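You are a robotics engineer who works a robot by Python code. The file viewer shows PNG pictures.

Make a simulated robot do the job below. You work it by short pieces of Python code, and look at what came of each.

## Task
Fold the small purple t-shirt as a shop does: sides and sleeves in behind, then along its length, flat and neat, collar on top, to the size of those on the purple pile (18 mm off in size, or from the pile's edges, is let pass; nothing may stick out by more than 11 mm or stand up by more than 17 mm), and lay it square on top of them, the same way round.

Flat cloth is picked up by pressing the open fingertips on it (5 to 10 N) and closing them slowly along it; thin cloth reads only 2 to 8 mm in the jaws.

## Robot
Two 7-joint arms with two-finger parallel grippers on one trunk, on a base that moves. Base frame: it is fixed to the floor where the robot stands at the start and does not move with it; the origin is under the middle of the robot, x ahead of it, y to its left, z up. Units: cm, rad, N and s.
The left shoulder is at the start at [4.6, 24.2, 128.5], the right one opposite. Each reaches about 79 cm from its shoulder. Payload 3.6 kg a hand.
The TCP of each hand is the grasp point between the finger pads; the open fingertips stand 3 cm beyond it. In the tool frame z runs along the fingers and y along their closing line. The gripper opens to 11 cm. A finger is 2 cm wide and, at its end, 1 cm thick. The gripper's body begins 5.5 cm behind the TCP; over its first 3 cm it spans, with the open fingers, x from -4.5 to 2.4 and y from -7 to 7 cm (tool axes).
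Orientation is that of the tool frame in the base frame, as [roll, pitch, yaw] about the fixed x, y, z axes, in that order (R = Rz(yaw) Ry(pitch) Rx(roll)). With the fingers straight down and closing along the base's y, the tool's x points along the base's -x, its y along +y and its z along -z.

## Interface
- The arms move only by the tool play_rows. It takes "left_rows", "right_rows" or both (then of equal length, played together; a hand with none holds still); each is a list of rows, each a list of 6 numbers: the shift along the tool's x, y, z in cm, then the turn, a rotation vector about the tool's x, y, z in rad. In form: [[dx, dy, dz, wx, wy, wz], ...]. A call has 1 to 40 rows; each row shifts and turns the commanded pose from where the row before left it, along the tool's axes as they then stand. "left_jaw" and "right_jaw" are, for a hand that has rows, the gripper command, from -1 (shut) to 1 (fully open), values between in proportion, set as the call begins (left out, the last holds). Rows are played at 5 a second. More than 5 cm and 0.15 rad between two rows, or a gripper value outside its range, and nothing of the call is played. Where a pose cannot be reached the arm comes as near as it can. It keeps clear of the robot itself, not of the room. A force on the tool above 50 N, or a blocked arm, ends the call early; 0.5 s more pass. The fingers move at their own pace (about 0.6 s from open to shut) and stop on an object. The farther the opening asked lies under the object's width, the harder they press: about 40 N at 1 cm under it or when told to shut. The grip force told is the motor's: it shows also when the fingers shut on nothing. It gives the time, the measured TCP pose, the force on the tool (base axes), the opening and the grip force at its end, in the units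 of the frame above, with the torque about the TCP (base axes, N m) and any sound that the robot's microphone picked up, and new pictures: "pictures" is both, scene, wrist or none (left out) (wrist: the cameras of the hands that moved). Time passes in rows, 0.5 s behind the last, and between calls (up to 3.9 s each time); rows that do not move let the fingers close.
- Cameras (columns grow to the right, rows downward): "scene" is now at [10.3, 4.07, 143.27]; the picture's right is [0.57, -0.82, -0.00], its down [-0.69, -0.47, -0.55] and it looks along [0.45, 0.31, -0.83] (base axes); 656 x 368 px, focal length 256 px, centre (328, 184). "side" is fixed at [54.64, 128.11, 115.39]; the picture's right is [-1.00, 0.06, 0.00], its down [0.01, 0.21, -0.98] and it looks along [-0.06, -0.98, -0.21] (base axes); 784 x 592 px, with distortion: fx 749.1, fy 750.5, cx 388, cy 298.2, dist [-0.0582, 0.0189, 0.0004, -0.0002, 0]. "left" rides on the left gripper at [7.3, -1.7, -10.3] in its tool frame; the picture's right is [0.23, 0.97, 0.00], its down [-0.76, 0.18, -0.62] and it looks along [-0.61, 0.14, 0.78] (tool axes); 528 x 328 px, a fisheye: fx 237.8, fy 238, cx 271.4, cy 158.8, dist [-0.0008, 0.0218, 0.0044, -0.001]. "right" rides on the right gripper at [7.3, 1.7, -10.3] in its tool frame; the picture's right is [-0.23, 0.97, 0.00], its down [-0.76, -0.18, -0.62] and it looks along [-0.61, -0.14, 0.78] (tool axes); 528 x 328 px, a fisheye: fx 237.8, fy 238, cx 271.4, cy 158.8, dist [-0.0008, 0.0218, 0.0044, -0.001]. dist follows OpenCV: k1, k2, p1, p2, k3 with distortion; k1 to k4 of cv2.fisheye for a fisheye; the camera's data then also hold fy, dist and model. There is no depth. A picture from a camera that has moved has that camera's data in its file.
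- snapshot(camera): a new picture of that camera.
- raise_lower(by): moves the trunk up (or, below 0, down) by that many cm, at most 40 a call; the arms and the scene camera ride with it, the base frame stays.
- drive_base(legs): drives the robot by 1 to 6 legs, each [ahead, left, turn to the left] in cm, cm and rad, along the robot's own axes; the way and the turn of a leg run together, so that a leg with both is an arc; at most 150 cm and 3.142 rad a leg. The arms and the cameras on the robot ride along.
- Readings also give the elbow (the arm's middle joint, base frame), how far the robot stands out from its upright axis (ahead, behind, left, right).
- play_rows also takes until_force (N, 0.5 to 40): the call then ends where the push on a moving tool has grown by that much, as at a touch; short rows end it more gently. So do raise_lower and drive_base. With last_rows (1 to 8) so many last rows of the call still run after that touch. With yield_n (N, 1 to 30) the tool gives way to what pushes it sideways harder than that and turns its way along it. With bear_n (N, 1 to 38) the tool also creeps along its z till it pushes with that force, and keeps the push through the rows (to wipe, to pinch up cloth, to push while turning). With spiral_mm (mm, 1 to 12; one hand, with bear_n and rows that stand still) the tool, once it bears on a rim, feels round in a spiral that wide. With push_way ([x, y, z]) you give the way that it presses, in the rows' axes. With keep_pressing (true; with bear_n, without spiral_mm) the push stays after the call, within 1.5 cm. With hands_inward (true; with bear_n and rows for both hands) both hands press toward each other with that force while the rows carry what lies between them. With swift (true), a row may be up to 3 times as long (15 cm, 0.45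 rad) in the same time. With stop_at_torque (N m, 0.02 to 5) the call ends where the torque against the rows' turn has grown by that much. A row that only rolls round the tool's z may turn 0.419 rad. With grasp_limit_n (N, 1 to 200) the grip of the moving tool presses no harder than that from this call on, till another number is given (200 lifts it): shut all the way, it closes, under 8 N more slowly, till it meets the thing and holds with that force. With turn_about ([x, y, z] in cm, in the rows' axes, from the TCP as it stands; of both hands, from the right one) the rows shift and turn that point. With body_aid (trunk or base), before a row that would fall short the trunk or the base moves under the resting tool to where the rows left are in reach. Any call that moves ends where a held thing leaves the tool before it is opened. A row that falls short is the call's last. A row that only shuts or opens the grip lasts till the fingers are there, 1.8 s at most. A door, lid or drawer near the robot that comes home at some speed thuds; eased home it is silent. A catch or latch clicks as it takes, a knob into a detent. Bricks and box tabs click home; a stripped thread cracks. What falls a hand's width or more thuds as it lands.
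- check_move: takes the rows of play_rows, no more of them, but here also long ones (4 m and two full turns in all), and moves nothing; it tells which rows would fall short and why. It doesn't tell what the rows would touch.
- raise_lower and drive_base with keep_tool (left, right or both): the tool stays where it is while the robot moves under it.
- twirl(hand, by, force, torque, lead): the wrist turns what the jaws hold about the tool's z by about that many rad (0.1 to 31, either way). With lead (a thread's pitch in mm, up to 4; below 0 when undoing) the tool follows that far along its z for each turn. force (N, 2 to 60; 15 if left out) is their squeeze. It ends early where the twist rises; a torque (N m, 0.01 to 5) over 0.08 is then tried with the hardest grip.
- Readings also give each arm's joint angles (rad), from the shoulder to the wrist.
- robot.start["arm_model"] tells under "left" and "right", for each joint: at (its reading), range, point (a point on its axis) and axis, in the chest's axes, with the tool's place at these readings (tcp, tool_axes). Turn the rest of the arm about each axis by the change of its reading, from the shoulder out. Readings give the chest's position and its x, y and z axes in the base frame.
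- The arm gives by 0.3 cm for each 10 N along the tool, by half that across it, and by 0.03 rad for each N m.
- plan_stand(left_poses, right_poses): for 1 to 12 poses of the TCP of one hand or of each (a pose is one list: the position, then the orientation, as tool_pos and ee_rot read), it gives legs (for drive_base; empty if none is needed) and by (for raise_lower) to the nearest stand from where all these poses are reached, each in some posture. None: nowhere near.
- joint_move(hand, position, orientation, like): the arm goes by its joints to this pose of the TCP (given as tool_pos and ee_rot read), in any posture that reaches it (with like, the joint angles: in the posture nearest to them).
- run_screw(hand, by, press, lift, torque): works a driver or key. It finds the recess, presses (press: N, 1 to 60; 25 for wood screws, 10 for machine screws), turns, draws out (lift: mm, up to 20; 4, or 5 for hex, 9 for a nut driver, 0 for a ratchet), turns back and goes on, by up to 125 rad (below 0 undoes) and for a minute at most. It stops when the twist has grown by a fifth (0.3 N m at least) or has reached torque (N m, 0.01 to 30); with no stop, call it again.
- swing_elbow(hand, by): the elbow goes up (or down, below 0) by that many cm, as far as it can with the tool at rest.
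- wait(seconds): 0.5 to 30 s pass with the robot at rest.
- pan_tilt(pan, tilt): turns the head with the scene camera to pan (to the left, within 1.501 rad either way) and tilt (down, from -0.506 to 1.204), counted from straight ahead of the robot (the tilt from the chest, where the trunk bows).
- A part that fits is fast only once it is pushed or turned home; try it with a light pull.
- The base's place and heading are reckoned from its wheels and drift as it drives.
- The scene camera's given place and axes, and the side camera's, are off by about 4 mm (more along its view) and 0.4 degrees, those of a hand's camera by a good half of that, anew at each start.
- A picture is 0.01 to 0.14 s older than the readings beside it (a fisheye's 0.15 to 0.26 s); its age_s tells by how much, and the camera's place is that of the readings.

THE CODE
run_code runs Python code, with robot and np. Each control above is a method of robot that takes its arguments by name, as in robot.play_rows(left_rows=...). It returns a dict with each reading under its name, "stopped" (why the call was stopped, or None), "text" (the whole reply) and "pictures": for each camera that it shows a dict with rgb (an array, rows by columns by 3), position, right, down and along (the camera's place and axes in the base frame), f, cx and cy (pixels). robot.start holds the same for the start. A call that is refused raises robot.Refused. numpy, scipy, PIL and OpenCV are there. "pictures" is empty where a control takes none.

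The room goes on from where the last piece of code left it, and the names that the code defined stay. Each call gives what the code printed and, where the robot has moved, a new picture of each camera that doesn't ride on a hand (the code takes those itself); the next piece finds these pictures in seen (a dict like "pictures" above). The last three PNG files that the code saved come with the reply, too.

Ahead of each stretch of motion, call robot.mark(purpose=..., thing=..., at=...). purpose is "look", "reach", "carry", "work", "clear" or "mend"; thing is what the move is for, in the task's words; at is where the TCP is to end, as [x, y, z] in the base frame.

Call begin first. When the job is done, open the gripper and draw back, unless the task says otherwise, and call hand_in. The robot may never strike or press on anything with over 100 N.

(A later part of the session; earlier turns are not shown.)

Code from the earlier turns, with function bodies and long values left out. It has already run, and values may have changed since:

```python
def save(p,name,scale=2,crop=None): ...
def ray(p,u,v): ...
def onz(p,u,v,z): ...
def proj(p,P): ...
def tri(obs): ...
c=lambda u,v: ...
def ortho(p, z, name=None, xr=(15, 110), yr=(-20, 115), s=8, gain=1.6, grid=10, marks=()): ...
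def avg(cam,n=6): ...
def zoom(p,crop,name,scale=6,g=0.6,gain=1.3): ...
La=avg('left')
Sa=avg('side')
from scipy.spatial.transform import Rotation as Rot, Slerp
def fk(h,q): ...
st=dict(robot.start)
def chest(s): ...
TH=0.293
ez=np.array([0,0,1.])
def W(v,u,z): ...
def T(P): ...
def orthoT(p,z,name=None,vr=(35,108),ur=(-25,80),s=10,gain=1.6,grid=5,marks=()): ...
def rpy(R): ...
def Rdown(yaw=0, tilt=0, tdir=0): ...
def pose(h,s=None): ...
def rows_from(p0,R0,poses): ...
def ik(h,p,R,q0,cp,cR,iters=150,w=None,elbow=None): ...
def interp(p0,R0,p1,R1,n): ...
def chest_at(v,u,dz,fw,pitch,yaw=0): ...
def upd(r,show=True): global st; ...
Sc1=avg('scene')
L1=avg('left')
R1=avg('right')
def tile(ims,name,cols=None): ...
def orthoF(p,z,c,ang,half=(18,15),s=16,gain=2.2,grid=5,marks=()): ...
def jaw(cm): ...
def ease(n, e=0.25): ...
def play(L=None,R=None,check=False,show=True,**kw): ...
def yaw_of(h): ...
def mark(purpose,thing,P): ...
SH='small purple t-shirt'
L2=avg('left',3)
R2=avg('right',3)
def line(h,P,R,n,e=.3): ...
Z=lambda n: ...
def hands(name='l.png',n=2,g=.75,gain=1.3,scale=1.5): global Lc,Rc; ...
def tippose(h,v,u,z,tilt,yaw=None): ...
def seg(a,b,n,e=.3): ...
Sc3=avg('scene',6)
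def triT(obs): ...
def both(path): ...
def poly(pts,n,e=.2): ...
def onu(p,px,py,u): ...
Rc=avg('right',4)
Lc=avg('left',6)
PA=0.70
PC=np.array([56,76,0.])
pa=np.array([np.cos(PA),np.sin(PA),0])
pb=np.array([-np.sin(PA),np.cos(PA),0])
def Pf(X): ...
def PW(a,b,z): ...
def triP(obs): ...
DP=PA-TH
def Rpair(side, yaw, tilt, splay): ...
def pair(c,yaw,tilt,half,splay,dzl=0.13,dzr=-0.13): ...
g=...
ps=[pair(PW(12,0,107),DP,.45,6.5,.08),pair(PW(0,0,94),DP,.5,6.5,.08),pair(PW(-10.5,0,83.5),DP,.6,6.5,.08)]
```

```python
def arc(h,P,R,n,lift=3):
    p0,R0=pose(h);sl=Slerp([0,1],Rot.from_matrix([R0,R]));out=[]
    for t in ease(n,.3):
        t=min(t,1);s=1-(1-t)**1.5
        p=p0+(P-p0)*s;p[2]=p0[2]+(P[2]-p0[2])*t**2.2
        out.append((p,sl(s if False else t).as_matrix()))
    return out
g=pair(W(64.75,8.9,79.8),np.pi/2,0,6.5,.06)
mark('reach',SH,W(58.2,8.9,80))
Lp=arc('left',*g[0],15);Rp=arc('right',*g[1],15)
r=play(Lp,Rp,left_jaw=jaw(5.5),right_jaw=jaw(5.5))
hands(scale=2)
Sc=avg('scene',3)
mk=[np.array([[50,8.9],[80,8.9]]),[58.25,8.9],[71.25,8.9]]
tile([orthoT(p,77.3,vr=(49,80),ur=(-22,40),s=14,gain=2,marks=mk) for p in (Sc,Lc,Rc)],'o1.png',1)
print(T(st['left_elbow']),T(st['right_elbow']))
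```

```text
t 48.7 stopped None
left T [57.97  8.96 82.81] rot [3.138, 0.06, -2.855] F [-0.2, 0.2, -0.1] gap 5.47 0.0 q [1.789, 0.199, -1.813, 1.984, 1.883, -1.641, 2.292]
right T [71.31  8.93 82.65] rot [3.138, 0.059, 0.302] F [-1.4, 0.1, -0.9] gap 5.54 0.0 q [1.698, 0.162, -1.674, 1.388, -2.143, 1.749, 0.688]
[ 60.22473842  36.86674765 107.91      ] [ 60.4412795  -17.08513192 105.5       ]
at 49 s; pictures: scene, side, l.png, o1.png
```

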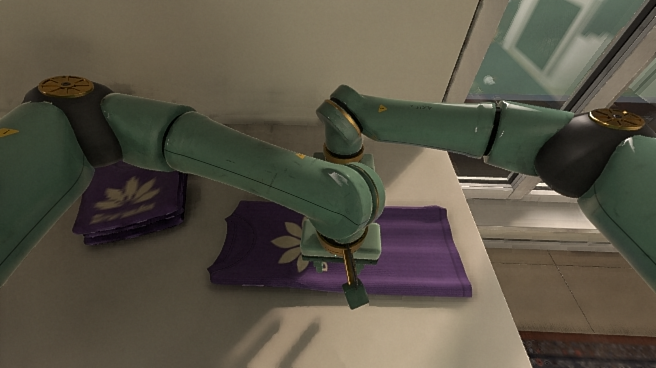

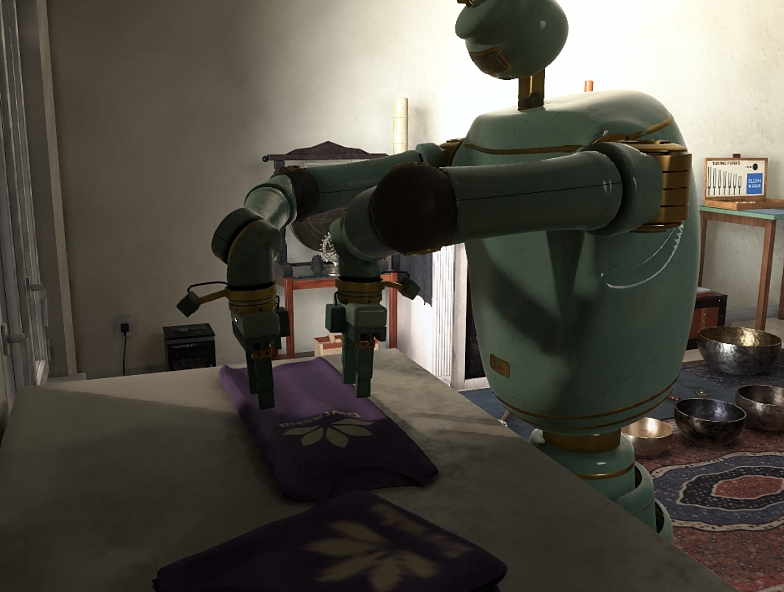

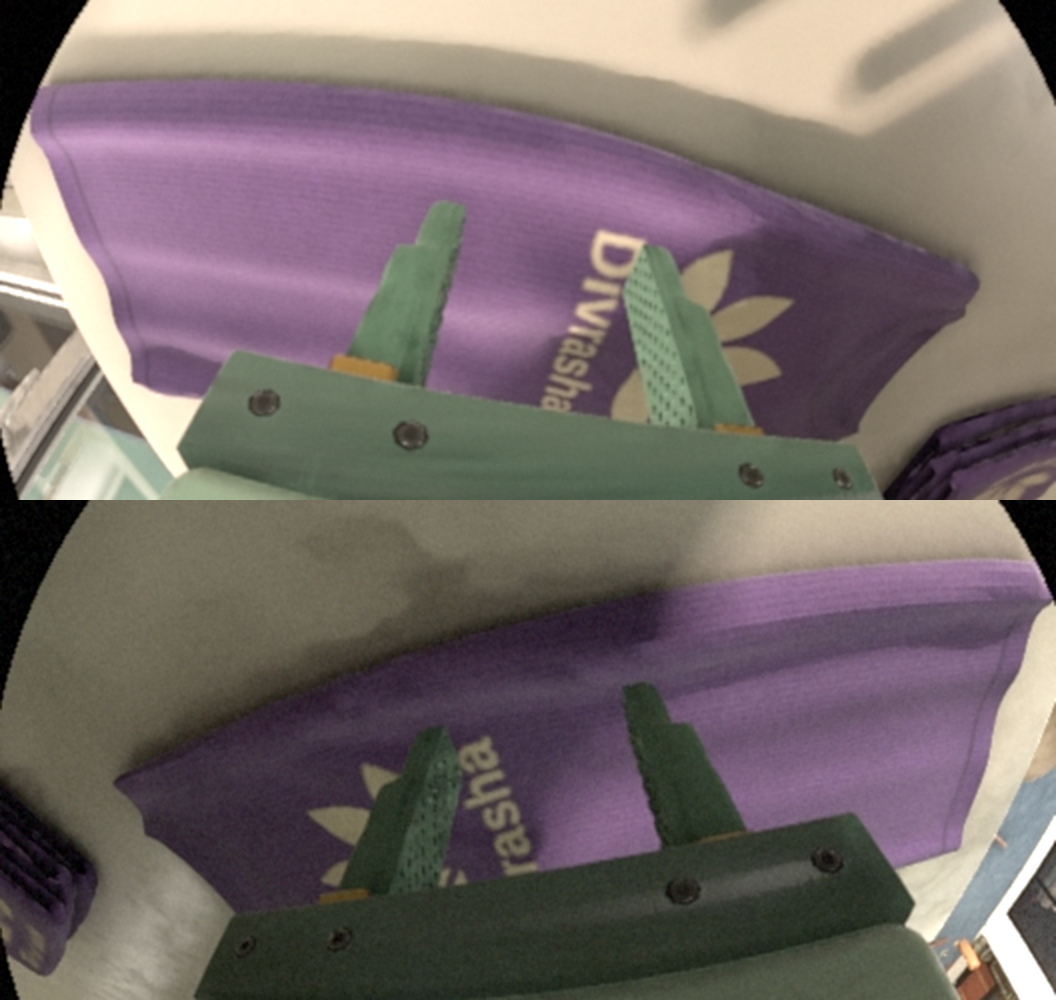

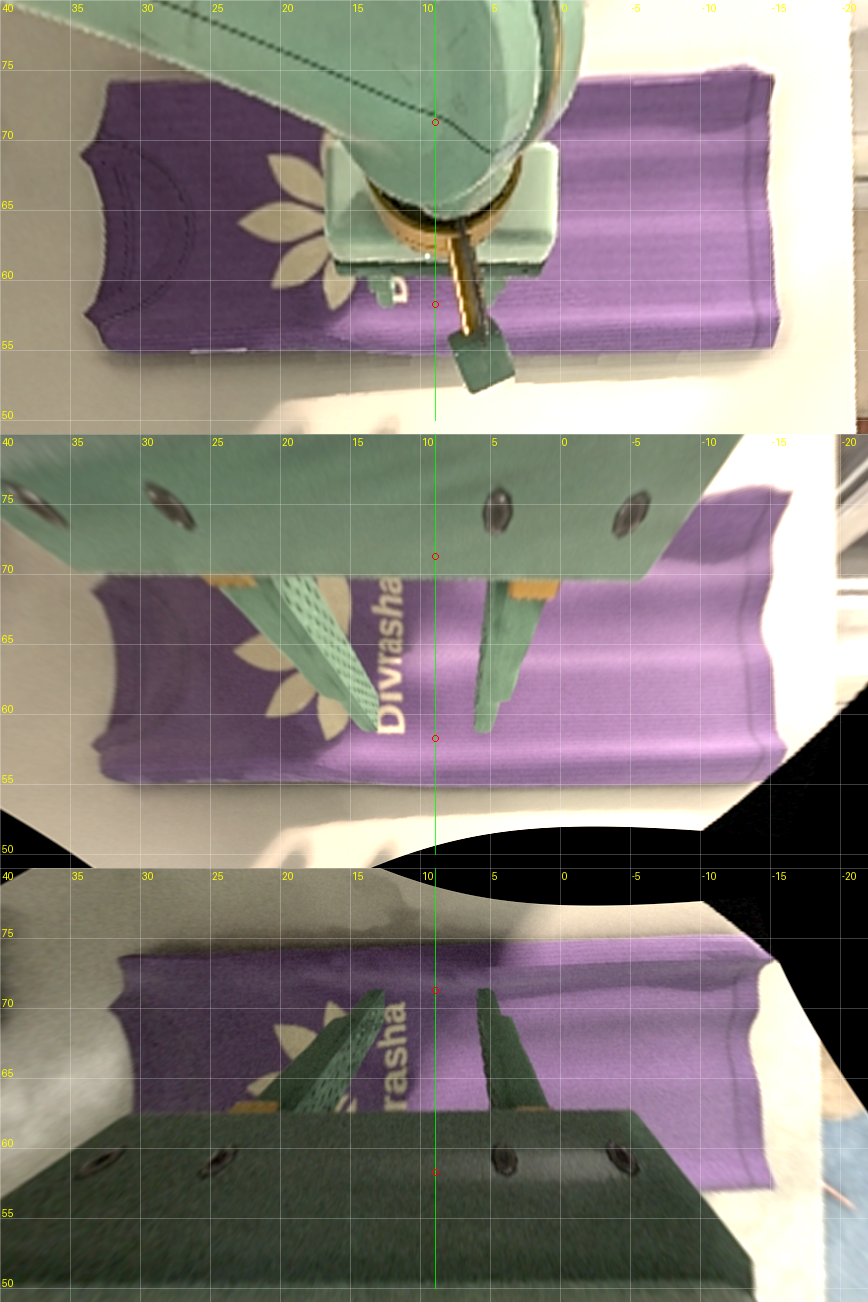

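```python
g=pair(W(64.8,8.9,77.6),np.pi/2,0,6.45,.05)
r=play(line('left',*g[0],4),line('right',*g[1],4))
r=upd(robot.play_rows(left_rows=Z(9),right_rows=Z(9),bear_n=8))
hands('l0.png',scale=2)
ok=st['left_force'][2]>5.5 and st['right_force'][2]>4.5
print(ok)
if ok:
    r=upd(robot.play_rows(left_rows=Z(7),right_rows=Z(7),bear_n=8,left_jaw=-1,right_jaw=-1,grasp_limit_n=25))
    hands(scale=2)
    Sd=avg('side',4);zoom(Sd,(200,340,480,510),'z2.png',4,gain=1.9)
```

```text
t 49.9 stopped None
left T [58.22  8.86 80.72] rot [-3.14, 0.05, -2.847] F [-0.2, 0.1, -0.4] gap 5.47 0.1 q [1.726, 0.201, -1.817, 1.953, 1.829, -1.637, 2.278]
right T [71.37  8.9  80.54] rot [-3.134, 0.052, 0.291] F [-1.2, -0.2, -1.0] gap 5.54 0.1 q [1.656, 0.164, -1.681, 1.377, -2.166, 1.705, 0.71]
t 51.8 stopped None
left T [58.25  8.86 79.64] rot [-3.14, 0.05, -2.847] F [-1.2, 1.3, 8.4] gap 5.5 0.1 q [1.702, 0.199, -1.829, 1.936, 1.798, -1.625, 2.265]
right T [71.3   8.91 79.42] rot [-3.136, 0.047, 0.291] F [0.0, -0.2, 7.8] gap 5.54 0.0 q [1.637, 0.161, -1.688, 1.367, -2.178, 1.684, 0.717]
True
t 55.3 stopped None
left T [58.26  8.87 79.69] rot [-3.141, 0.052, -2.843] F [-0.5, 1.1, 7.4] gap 0.79 24.1 q [1.703, 0.197, -1.831, 1.936, 1.799, -1.625, 2.271]
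right T [71.26  8.95 79.4 ] rot [-3.138, 0.044, 0.295] F [-1.8, -1.1, 8.2] gap 0.7 31.3 q [1.637, 0.159, -1.689, 1.368, -2.18, 1.682, 0.721]
at 55 s; pictures: scene, side, l0.png, l.png, z2.png
```

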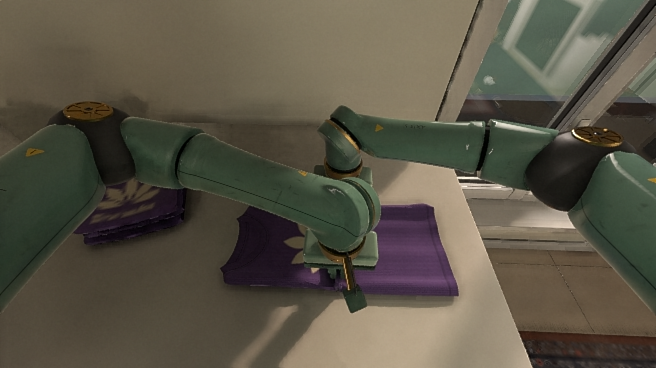

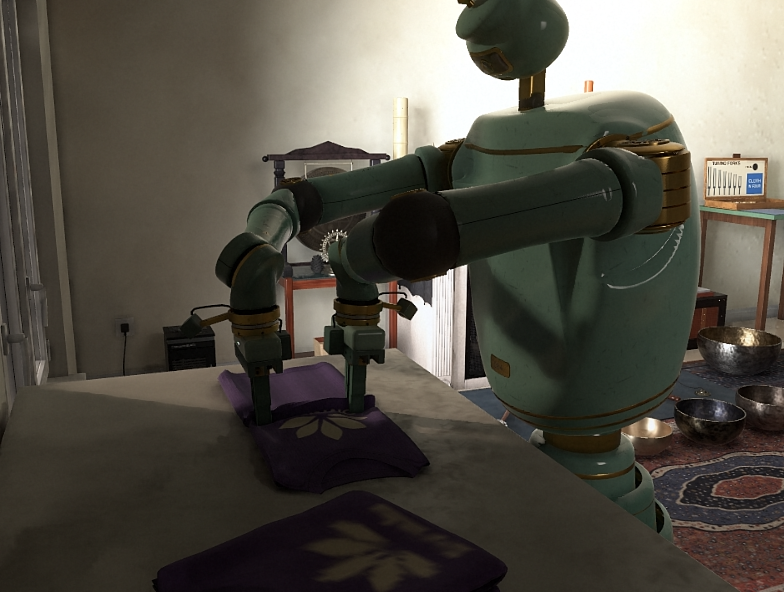

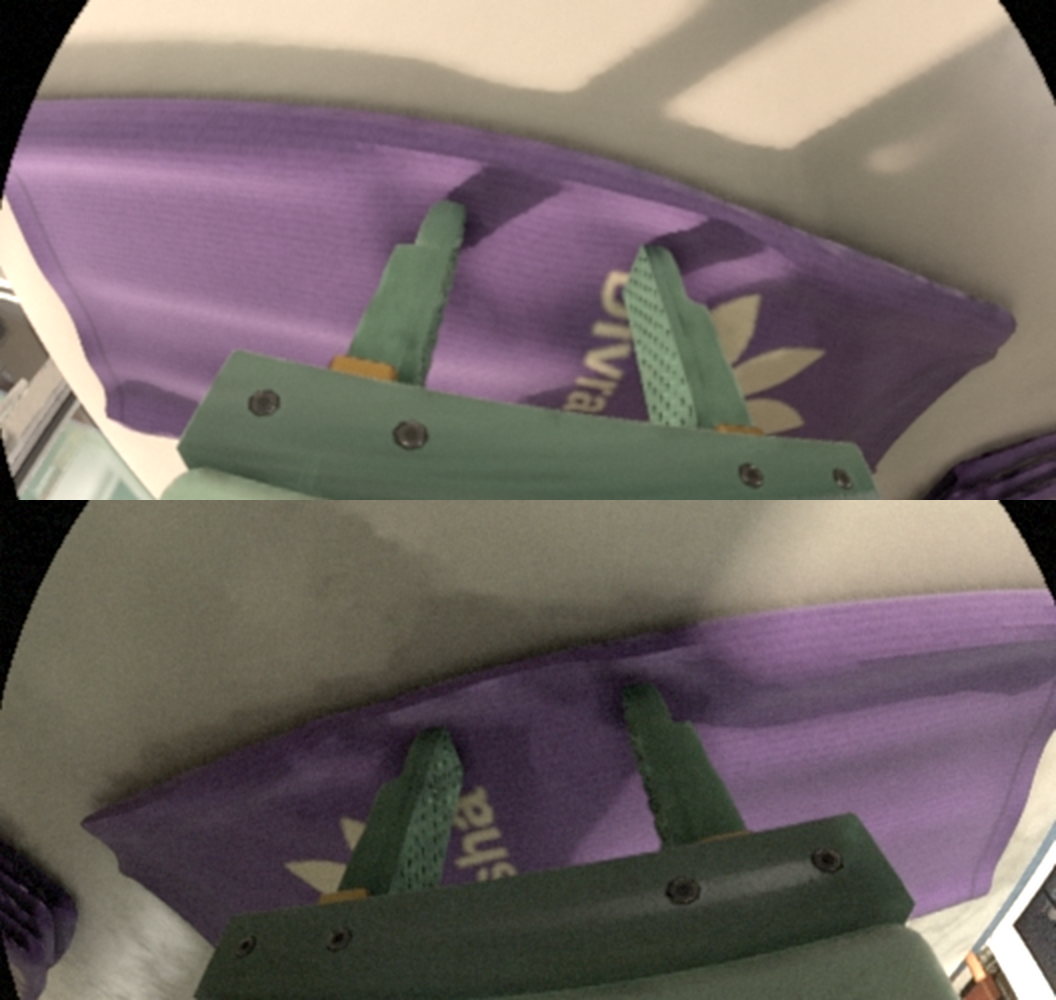

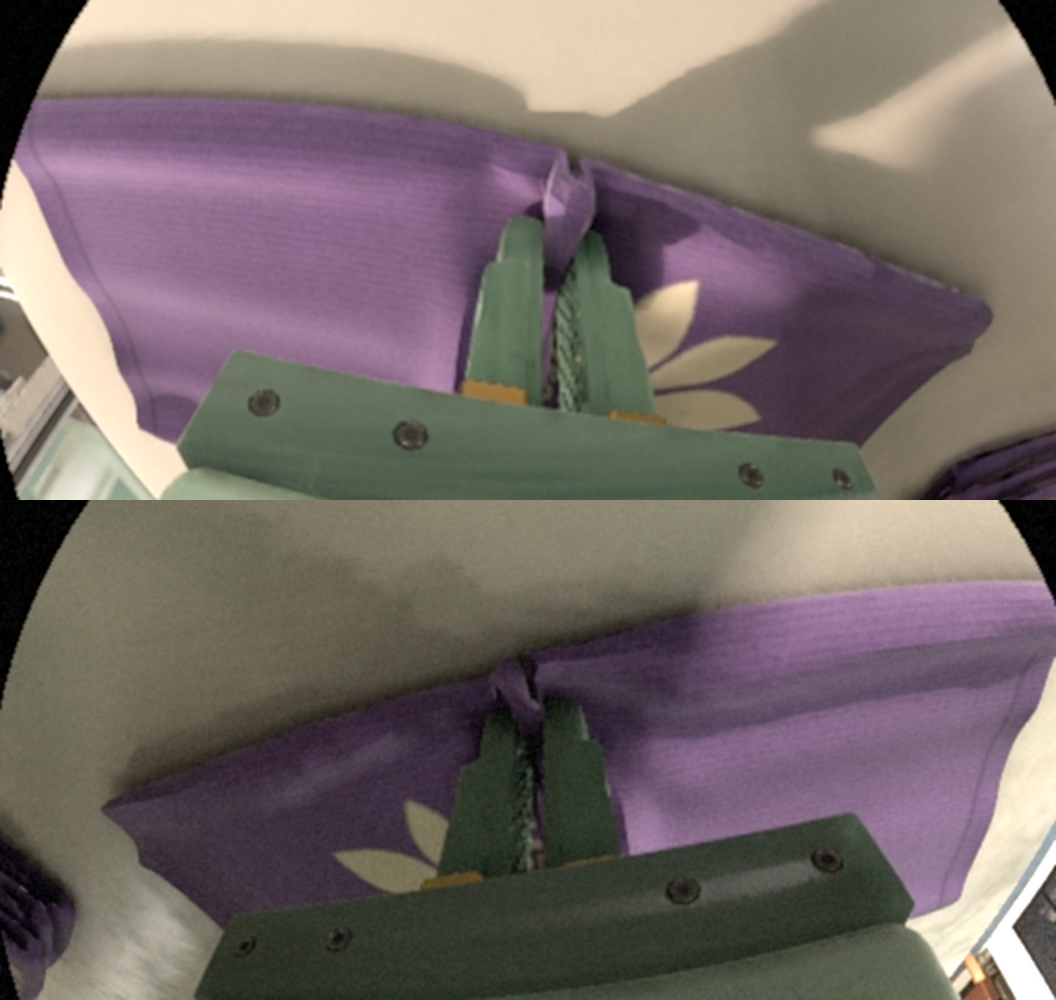

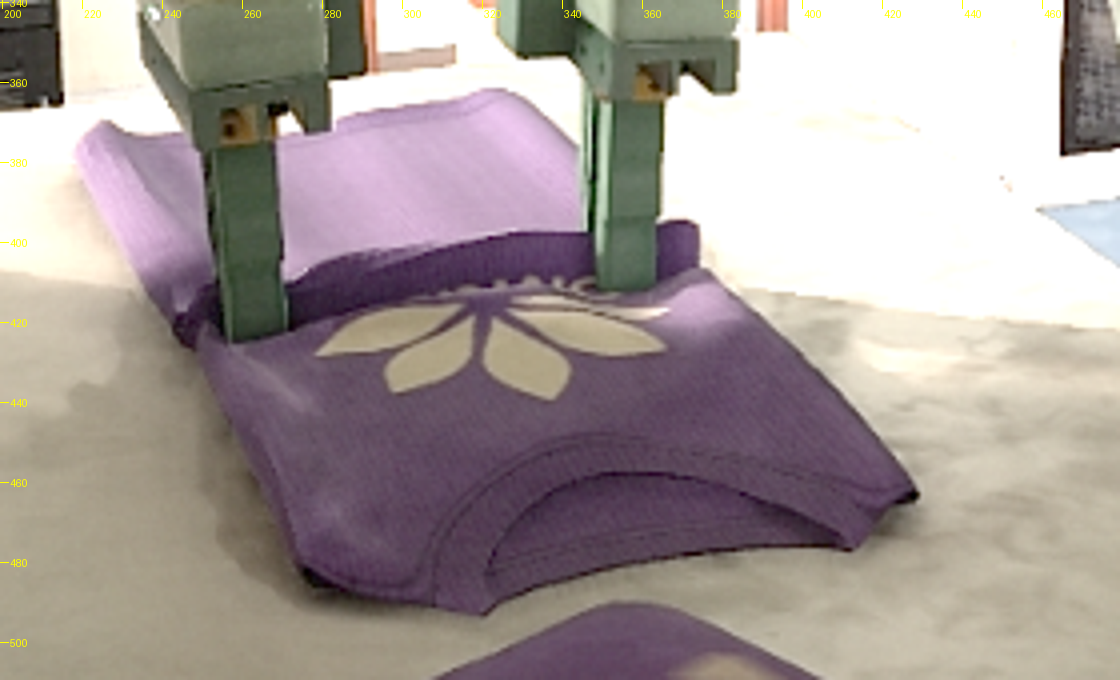

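```python
Sc5=avg('scene',5);Rc=avg('right',8)
tile([orthoT(p,77.2,vr=(49,80),ur=(-22,40),s=16,gain=2) for p in (Sc,Sc5)],'o1.png',1)
zoom(Rc,(200,50,330,140),'z1.png',8,gain=2.6)
```

```text
at 55 s; pictures: o1.png, z1.png
```

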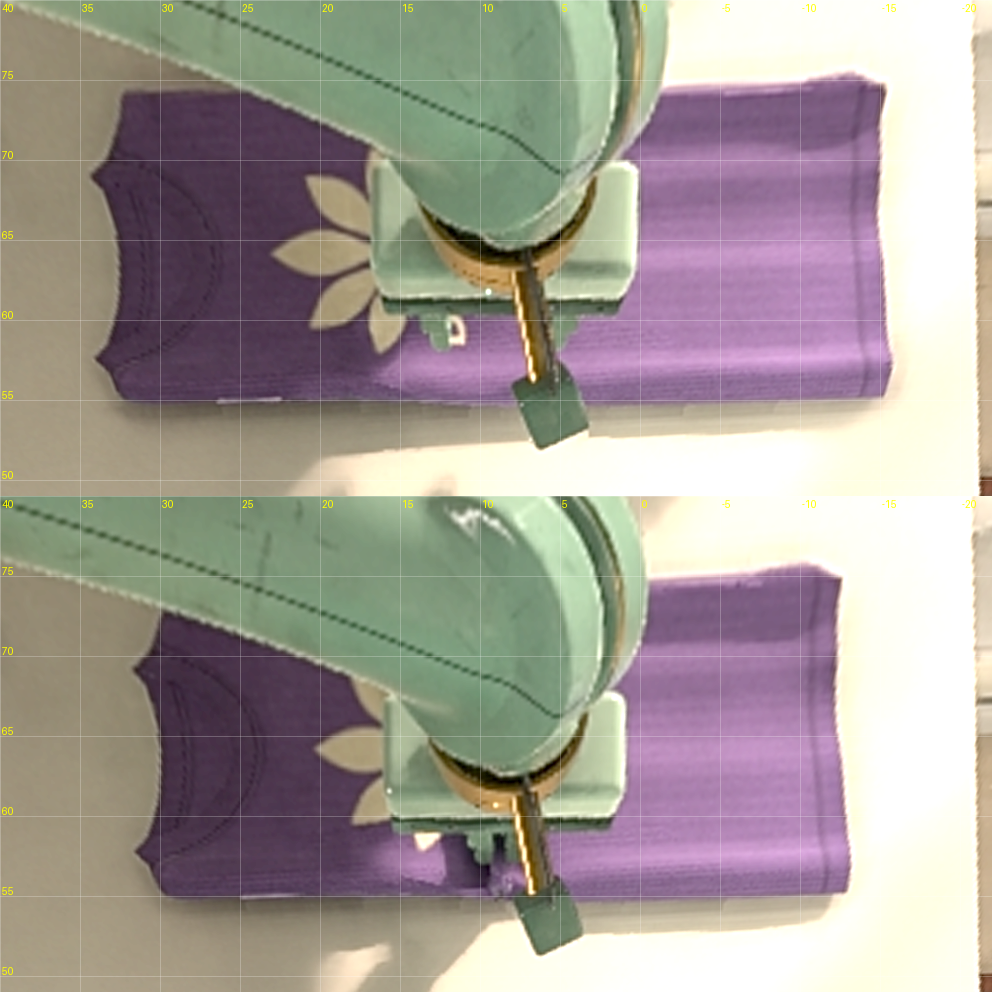

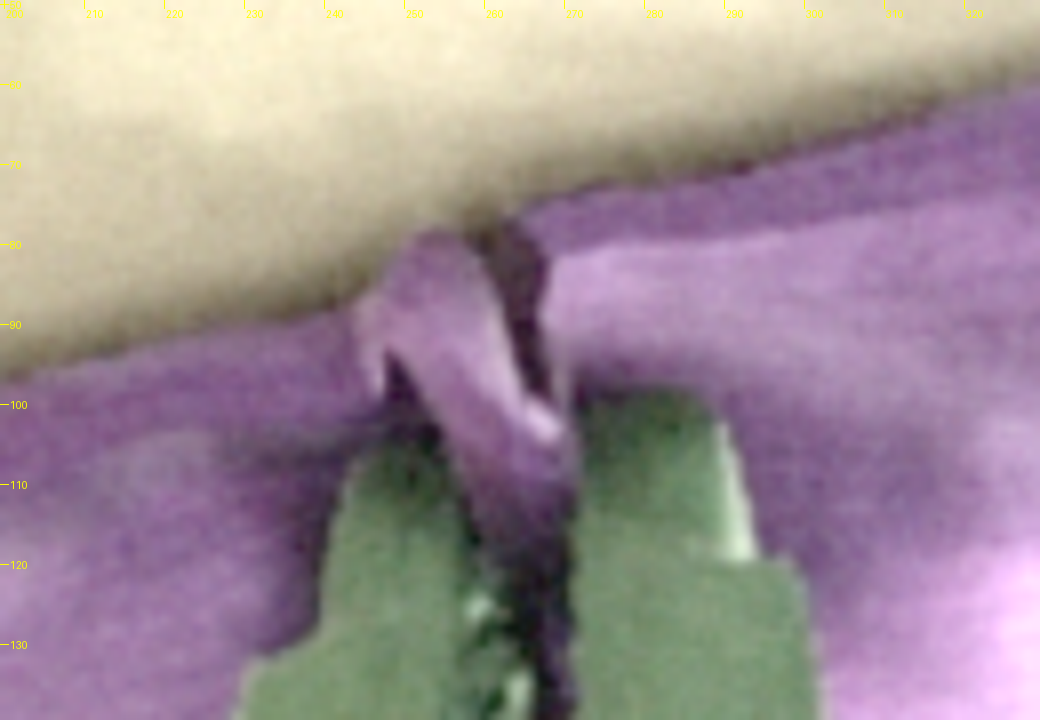

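```python
HALF=6.5;SPL=.05
def pairpath(path,half=None):
    P=[pair(c,y,t,half or HALF,SPL) for c,y,t in path];return [p[0] for p in P],[p[1] for p in P]
mark('work',SH,W(58.2,8.9,105))
path=[(W(64.8,8.9,76.55+14*t),np.pi/2,0) for t in ease(11)]
r=play(*pairpath(path))
hands(scale=2)
Sd=avg('side',4);zoom(Sd,(200,270,480,480),'z2.png',4,gain=1.9)
Sc=avg('scene',3);zoom(Sc,(220,180,470,330),'z1.png',4,gain=1.6)
```

```text
t 57.9 stopped None
left T [58.22  8.94 93.27] rot [3.142, 0.054, -2.854] F [0.2, 0.3, -1.1] gap 0.77 23.0 q [2.03, 0.223, -1.681, 2.011, 2.211, -1.728, 2.288]
right T [71.52  8.89 92.99] rot [3.14, 0.053, 0.286] F [-1.8, -0.1, -1.3] gap 0.7 30.4 q [1.906, 0.178, -1.62, 1.426, -2.042, 1.908, 0.644]
at 58 s; pictures: scene, side, l.png, z2.png, z1.png
```

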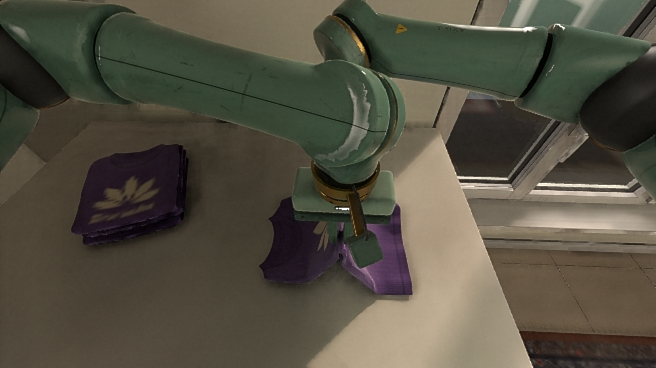

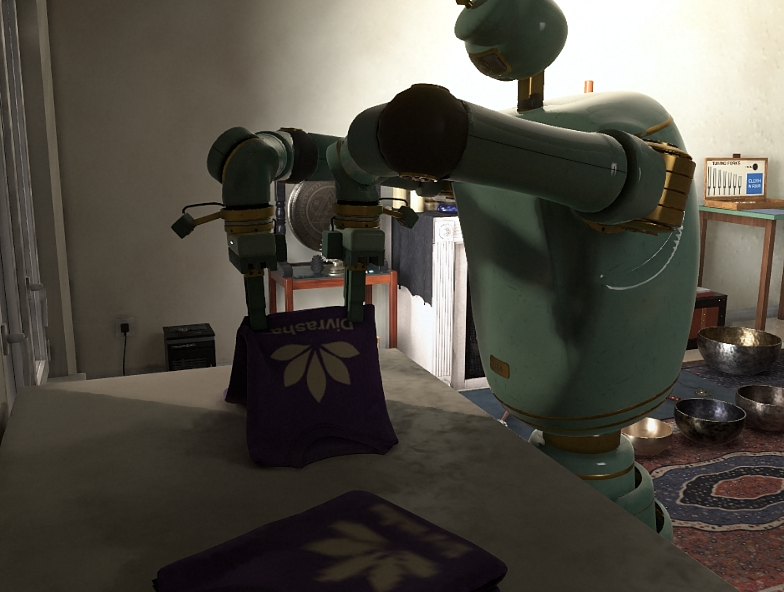

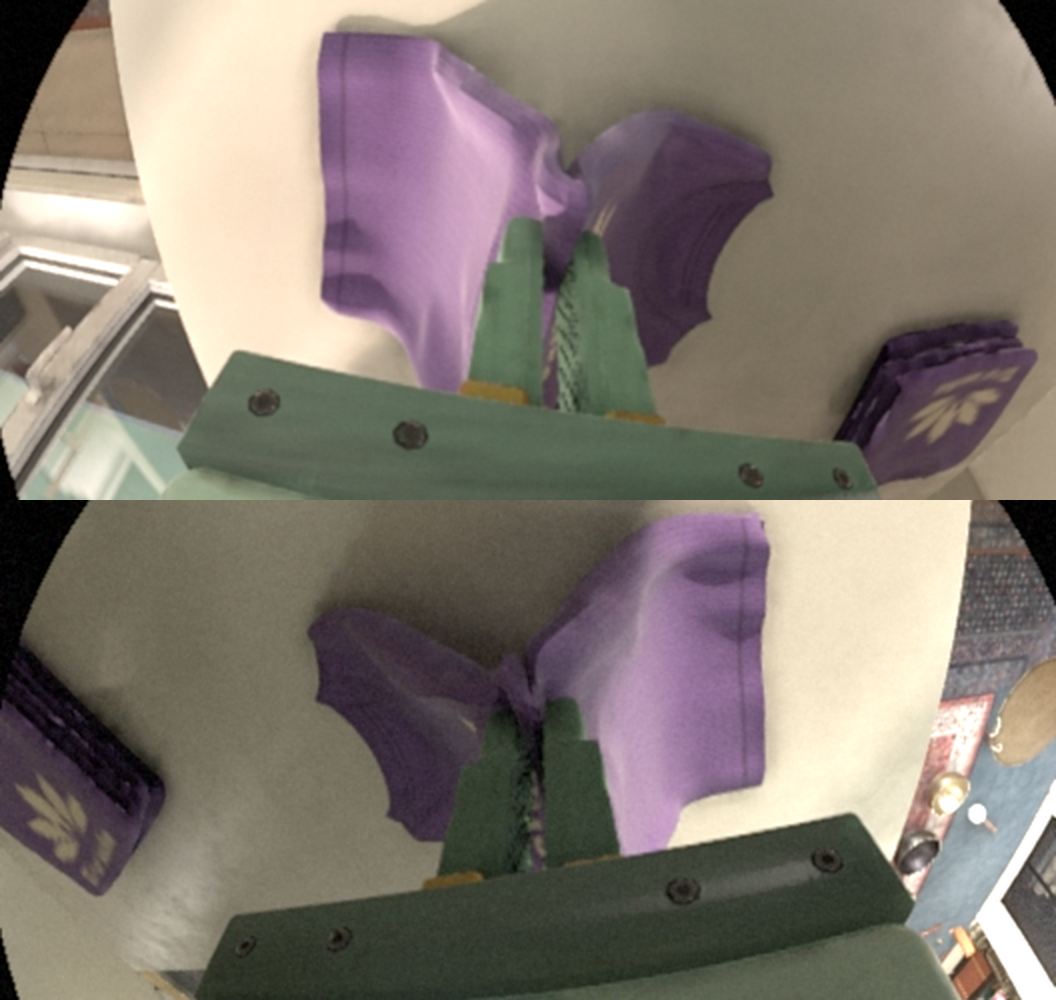

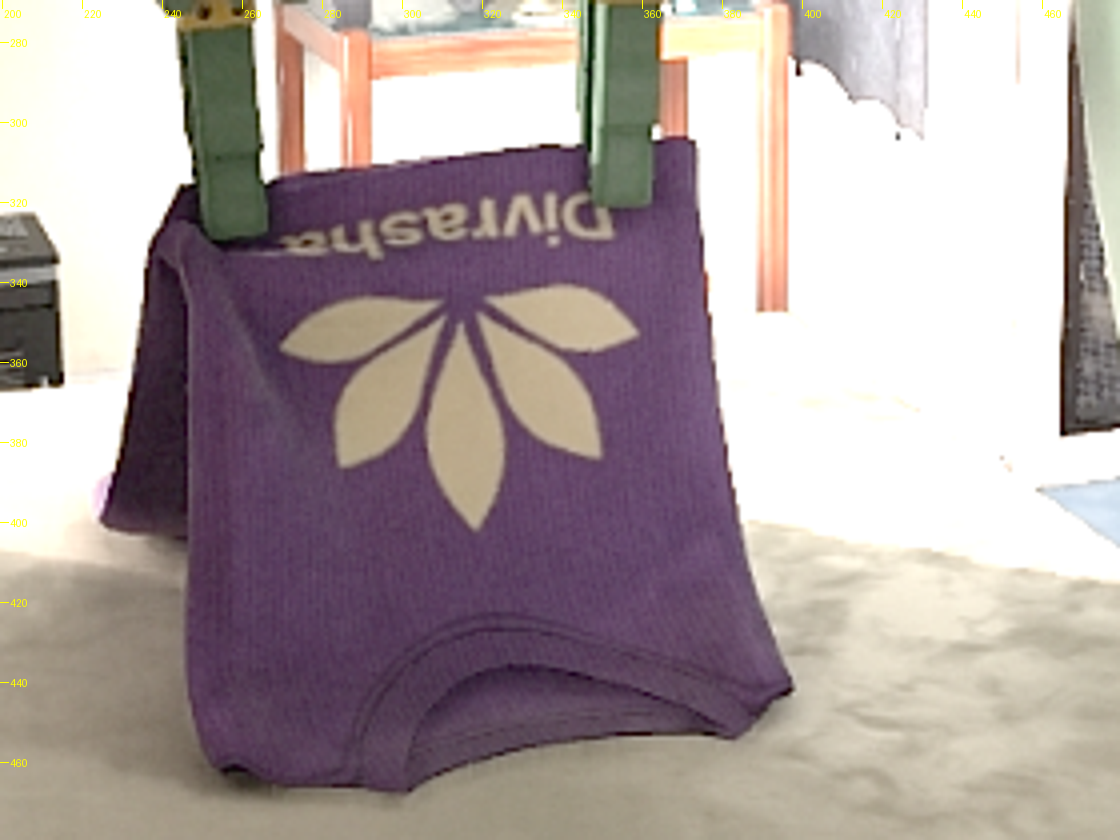

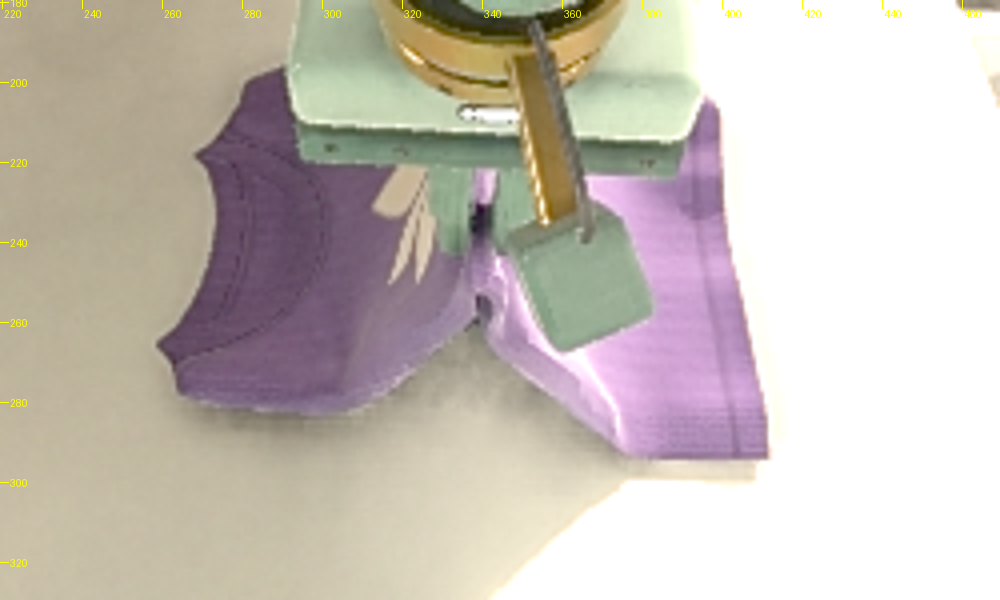

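```python
path=[(W(64.8,8.9,90.55+9.5*t),np.pi/2,0) for t in ease(9)]
mark('work',SH,W(58.2,8.9,111.5))
r=play(*pairpath(path),show=False)
r=upd(robot.raise_lower(by=9));print(st['chest position'],st['chest axes'],st['stands out'])
hands(scale=2)
Sd=avg('side',4);zoom(Sd,(190,170,470,400),'z2.png',4,gain=1.9)
Sc=avg('scene',3);zoom(Sc,(220,130,470,330),'z1.png',4,gain=1.6)
```

```text
t 62.1 stopped None
left T [ 58.19   8.91 112.05] rot [3.141, 0.049, -2.845] F [0.0, 0.3, -0.8] gap 0.77 22.8 q [2.346, 0.197, -1.838, 1.819, 2.566, -1.576, 1.939]
right T [ 71.63   8.82 111.78] rot [-3.14, 0.052, 0.295] F [-1.7, -0.5, -1.1] gap 0.7 30.2 q [2.093, 0.086, -1.777, 1.157, -1.749, 1.944, 0.407]
[20.54, 15.66, 119.11] [[0.9447, 0.2921, -0.149], [-0.2954, 0.9554, 0.0], [0.1424, 0.044, 0.9888]] [64.0, 32.0, 33.0, 31.0]
at 63 s; pictures: scene, side, l.png, z2.png, z1.png
```

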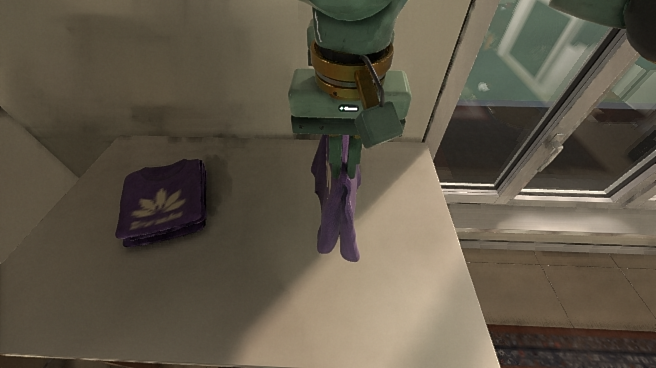

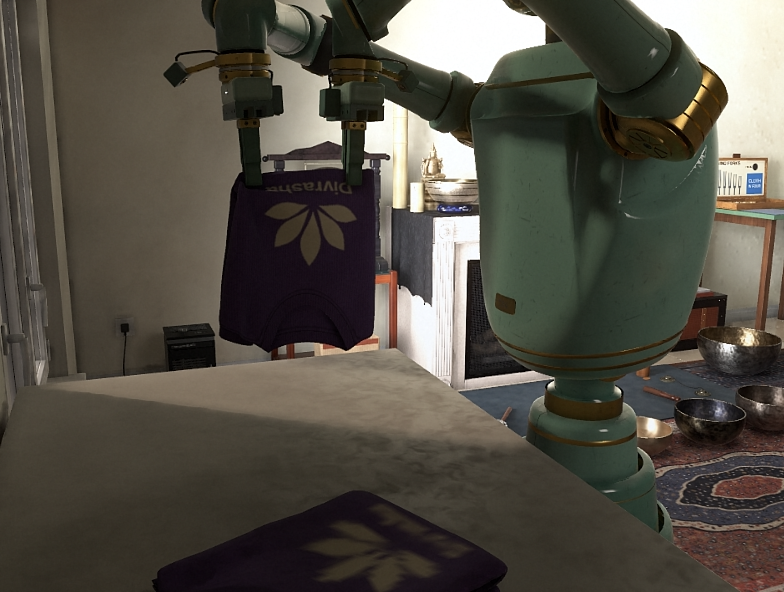

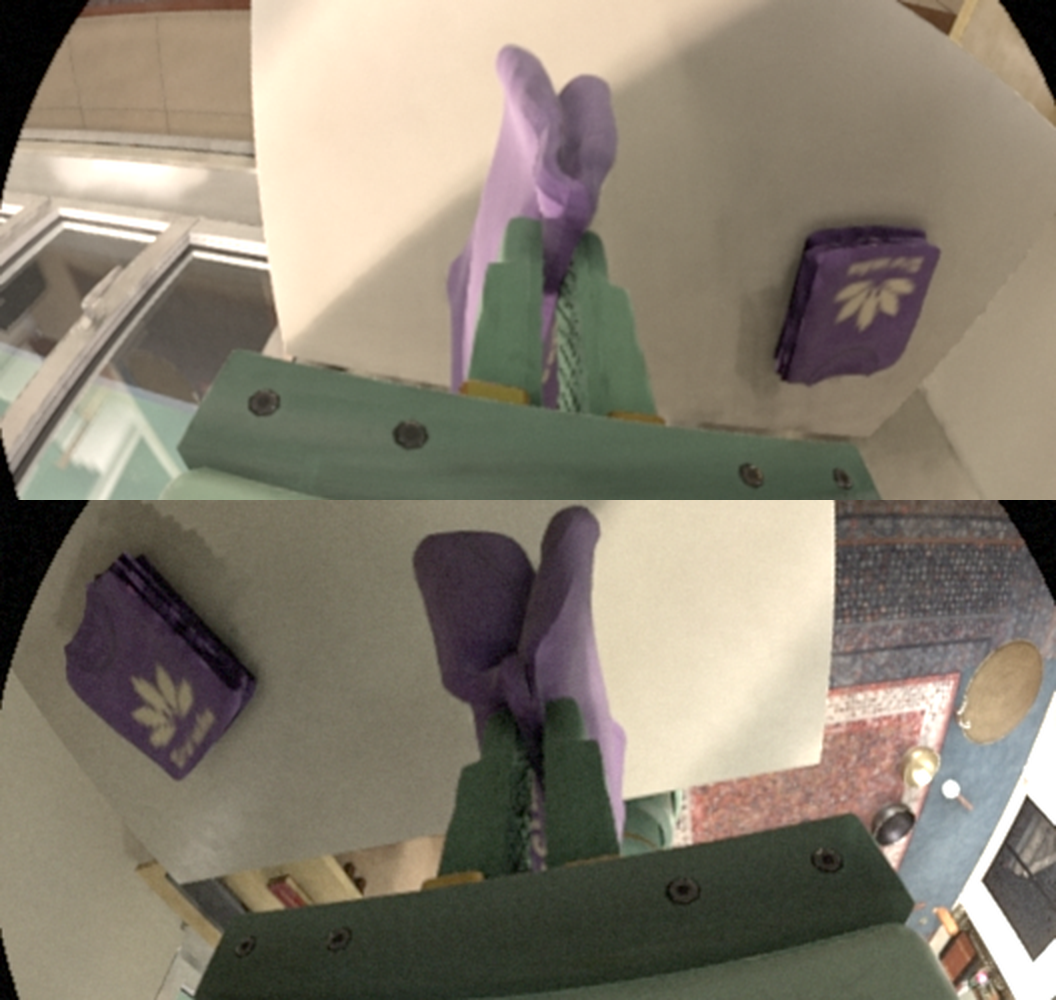

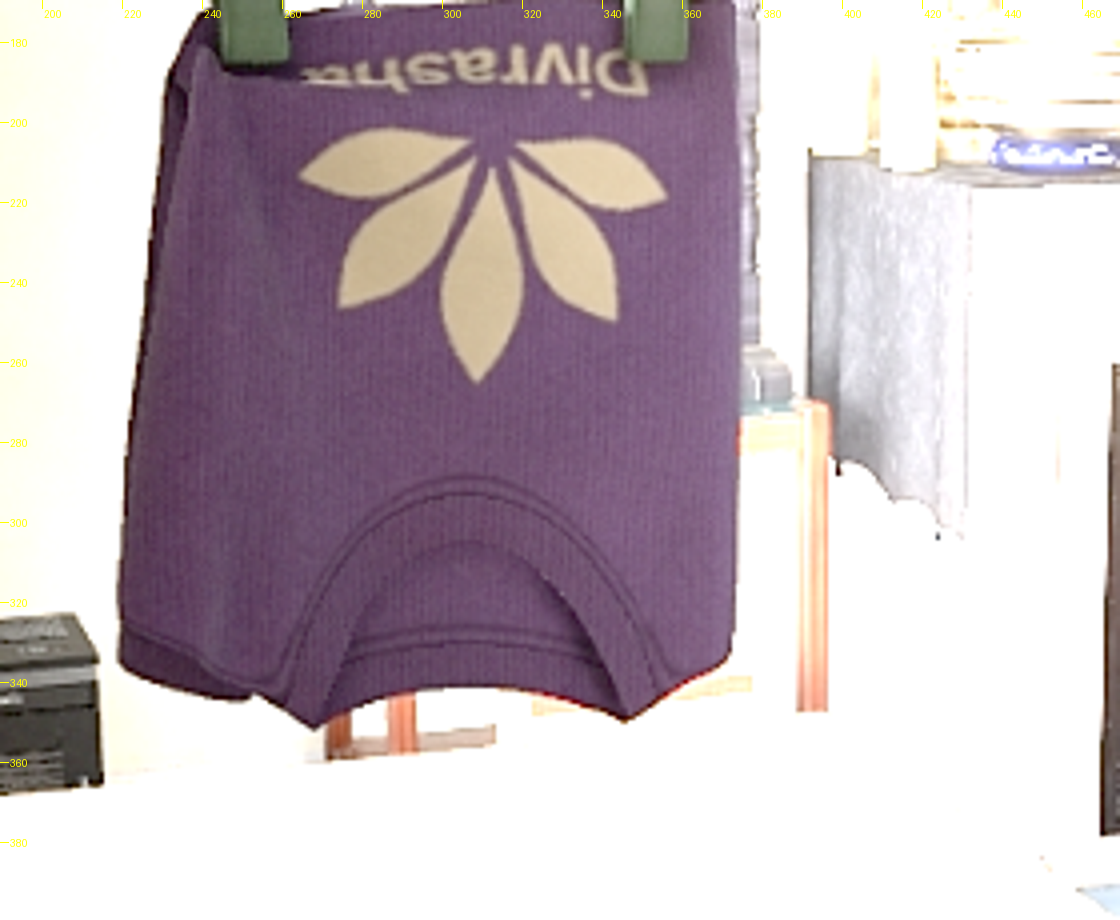

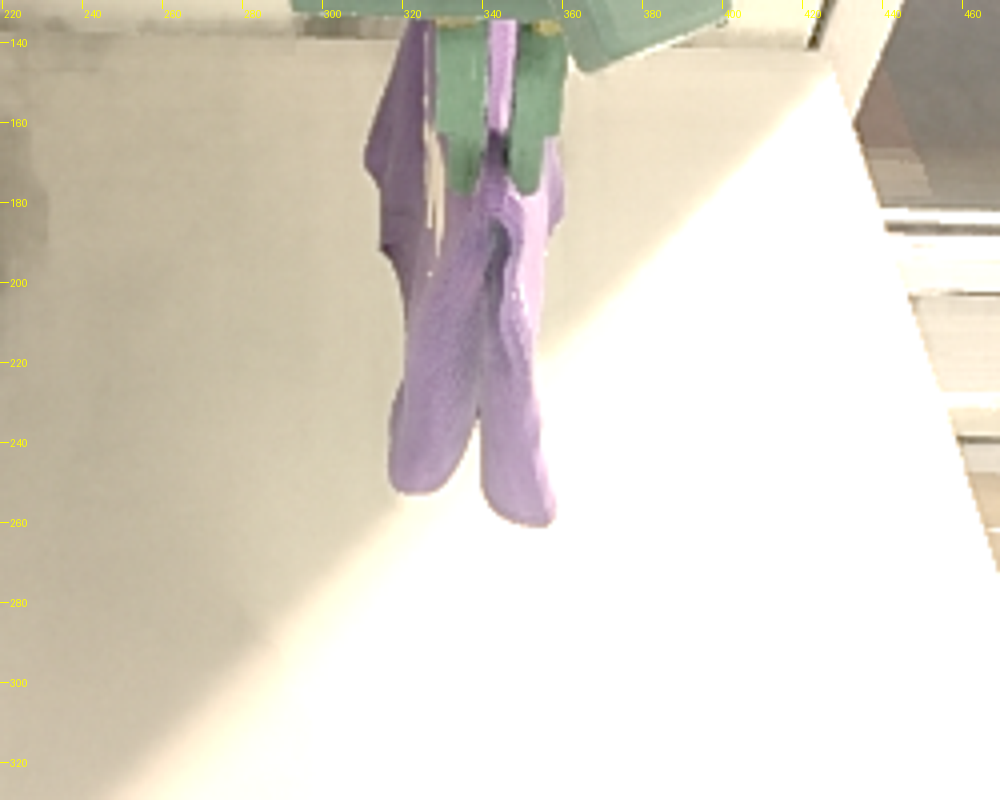

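```python
Lc=avg('left',6);Rc=avg('right',8);Sc=avg('scene',6);Sd=avg('side',6)
mk=[np.array([[55.1,0],[55.1,20]]),np.array([[74.4,0],[74.4,20]])]
tile([orthoT(p,88,vr=(49,82),ur=(-3,21),s=18,gain=g,marks=mk) for p,g in ((Sc,1.8),(Lc,1.8),(Rc,2.6))],'o1.png')
print('neck near',triT([(Sd,345,350),(Sc,320,226)]),onu(Sd,345,350,11.5),'neck far',triT([(Sd,268,352),(Sc,314.5,191)]))
print(onu(Sd,372,333,11),onu(Sd,219,335,11),onu(Sd,219,335,7),onu(Sd,250,344,7))
zoom(Sd,(205,280,390,365),'z2.png',6,gain=2.3)
zoom(Rc,(190,0,330,130),'z1.png',7,gain=2.4)
```

```text
neck near (array([61.86, 13.31, 87.84]), [1.23, 1.23]) [60.19 11.5  86.58] neck far (array([71.76, 14.9 , 88.55]), [0.25, 0.25])
[56.06 11.   88.5 ] [77.16 11.   90.16] [76.65  7.   89.11] [72.49  7.   87.45]
at 63 s; pictures: o1.png, z2.png, z1.png
```

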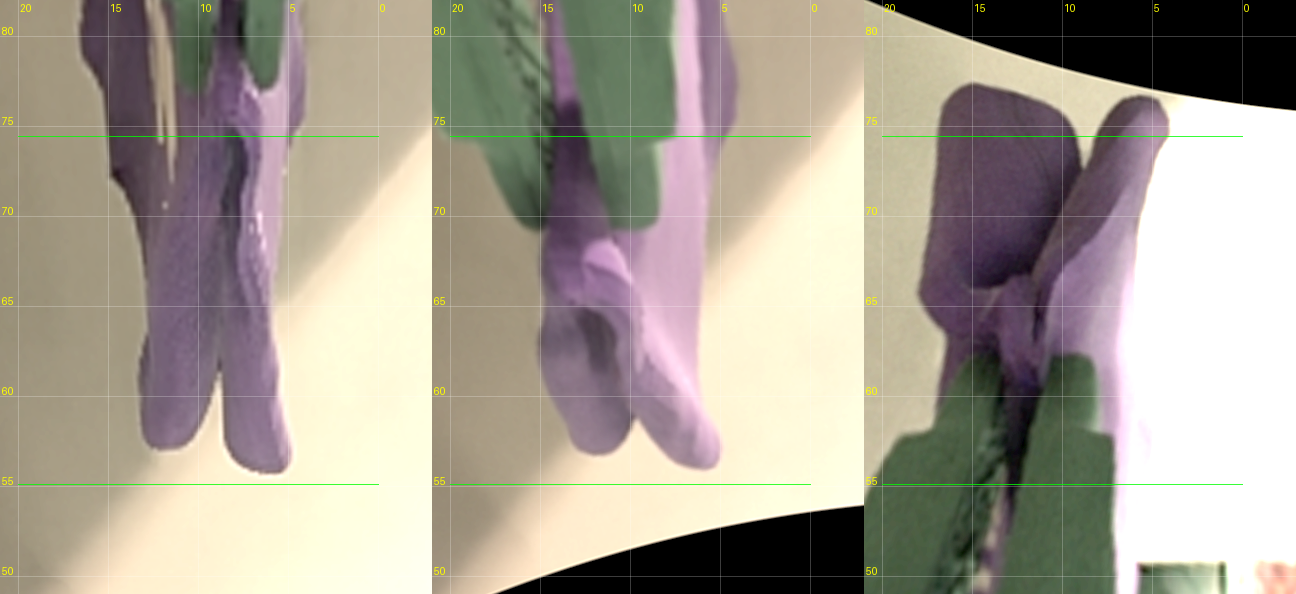

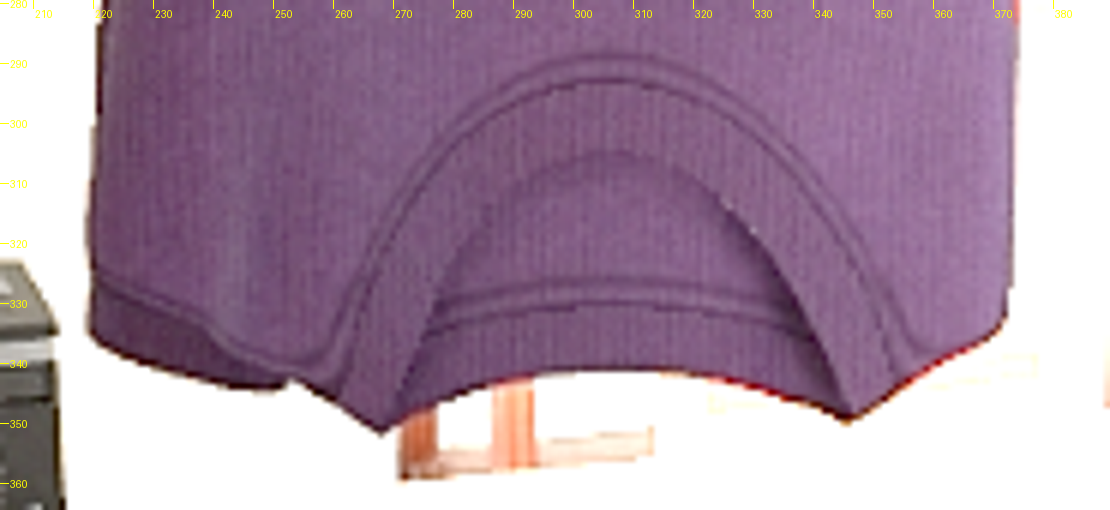

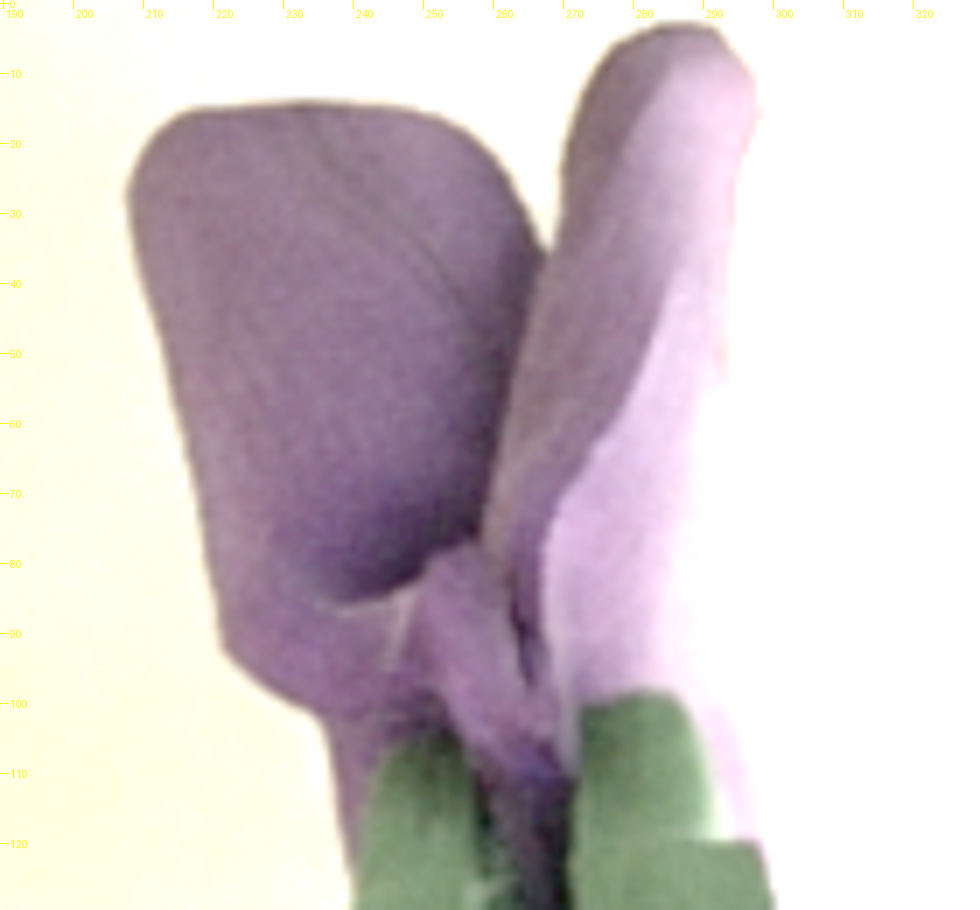

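```python
def pp(path):
    P=[pair(c,y,t,hf,sp) for c,y,t,hf,sp in path];return [p[0] for p in P],[p[1] for p in P]
def mix(a,b,n,e=.3): return [tuple(x+(y-x)*t for x,y in zip(a,b)) for t in ease(n,e)]
A=(W(64.85,8.9,108.95),np.pi/2,0,6.55,.05);B=(W(77,10.5,108.7),0.0,.25,6.55,.2)
path=mix(A,B,22)
play(*pp(path),check=True)
```

```text
check: every row is in reach
at 63 s; pictures: scene, side
```

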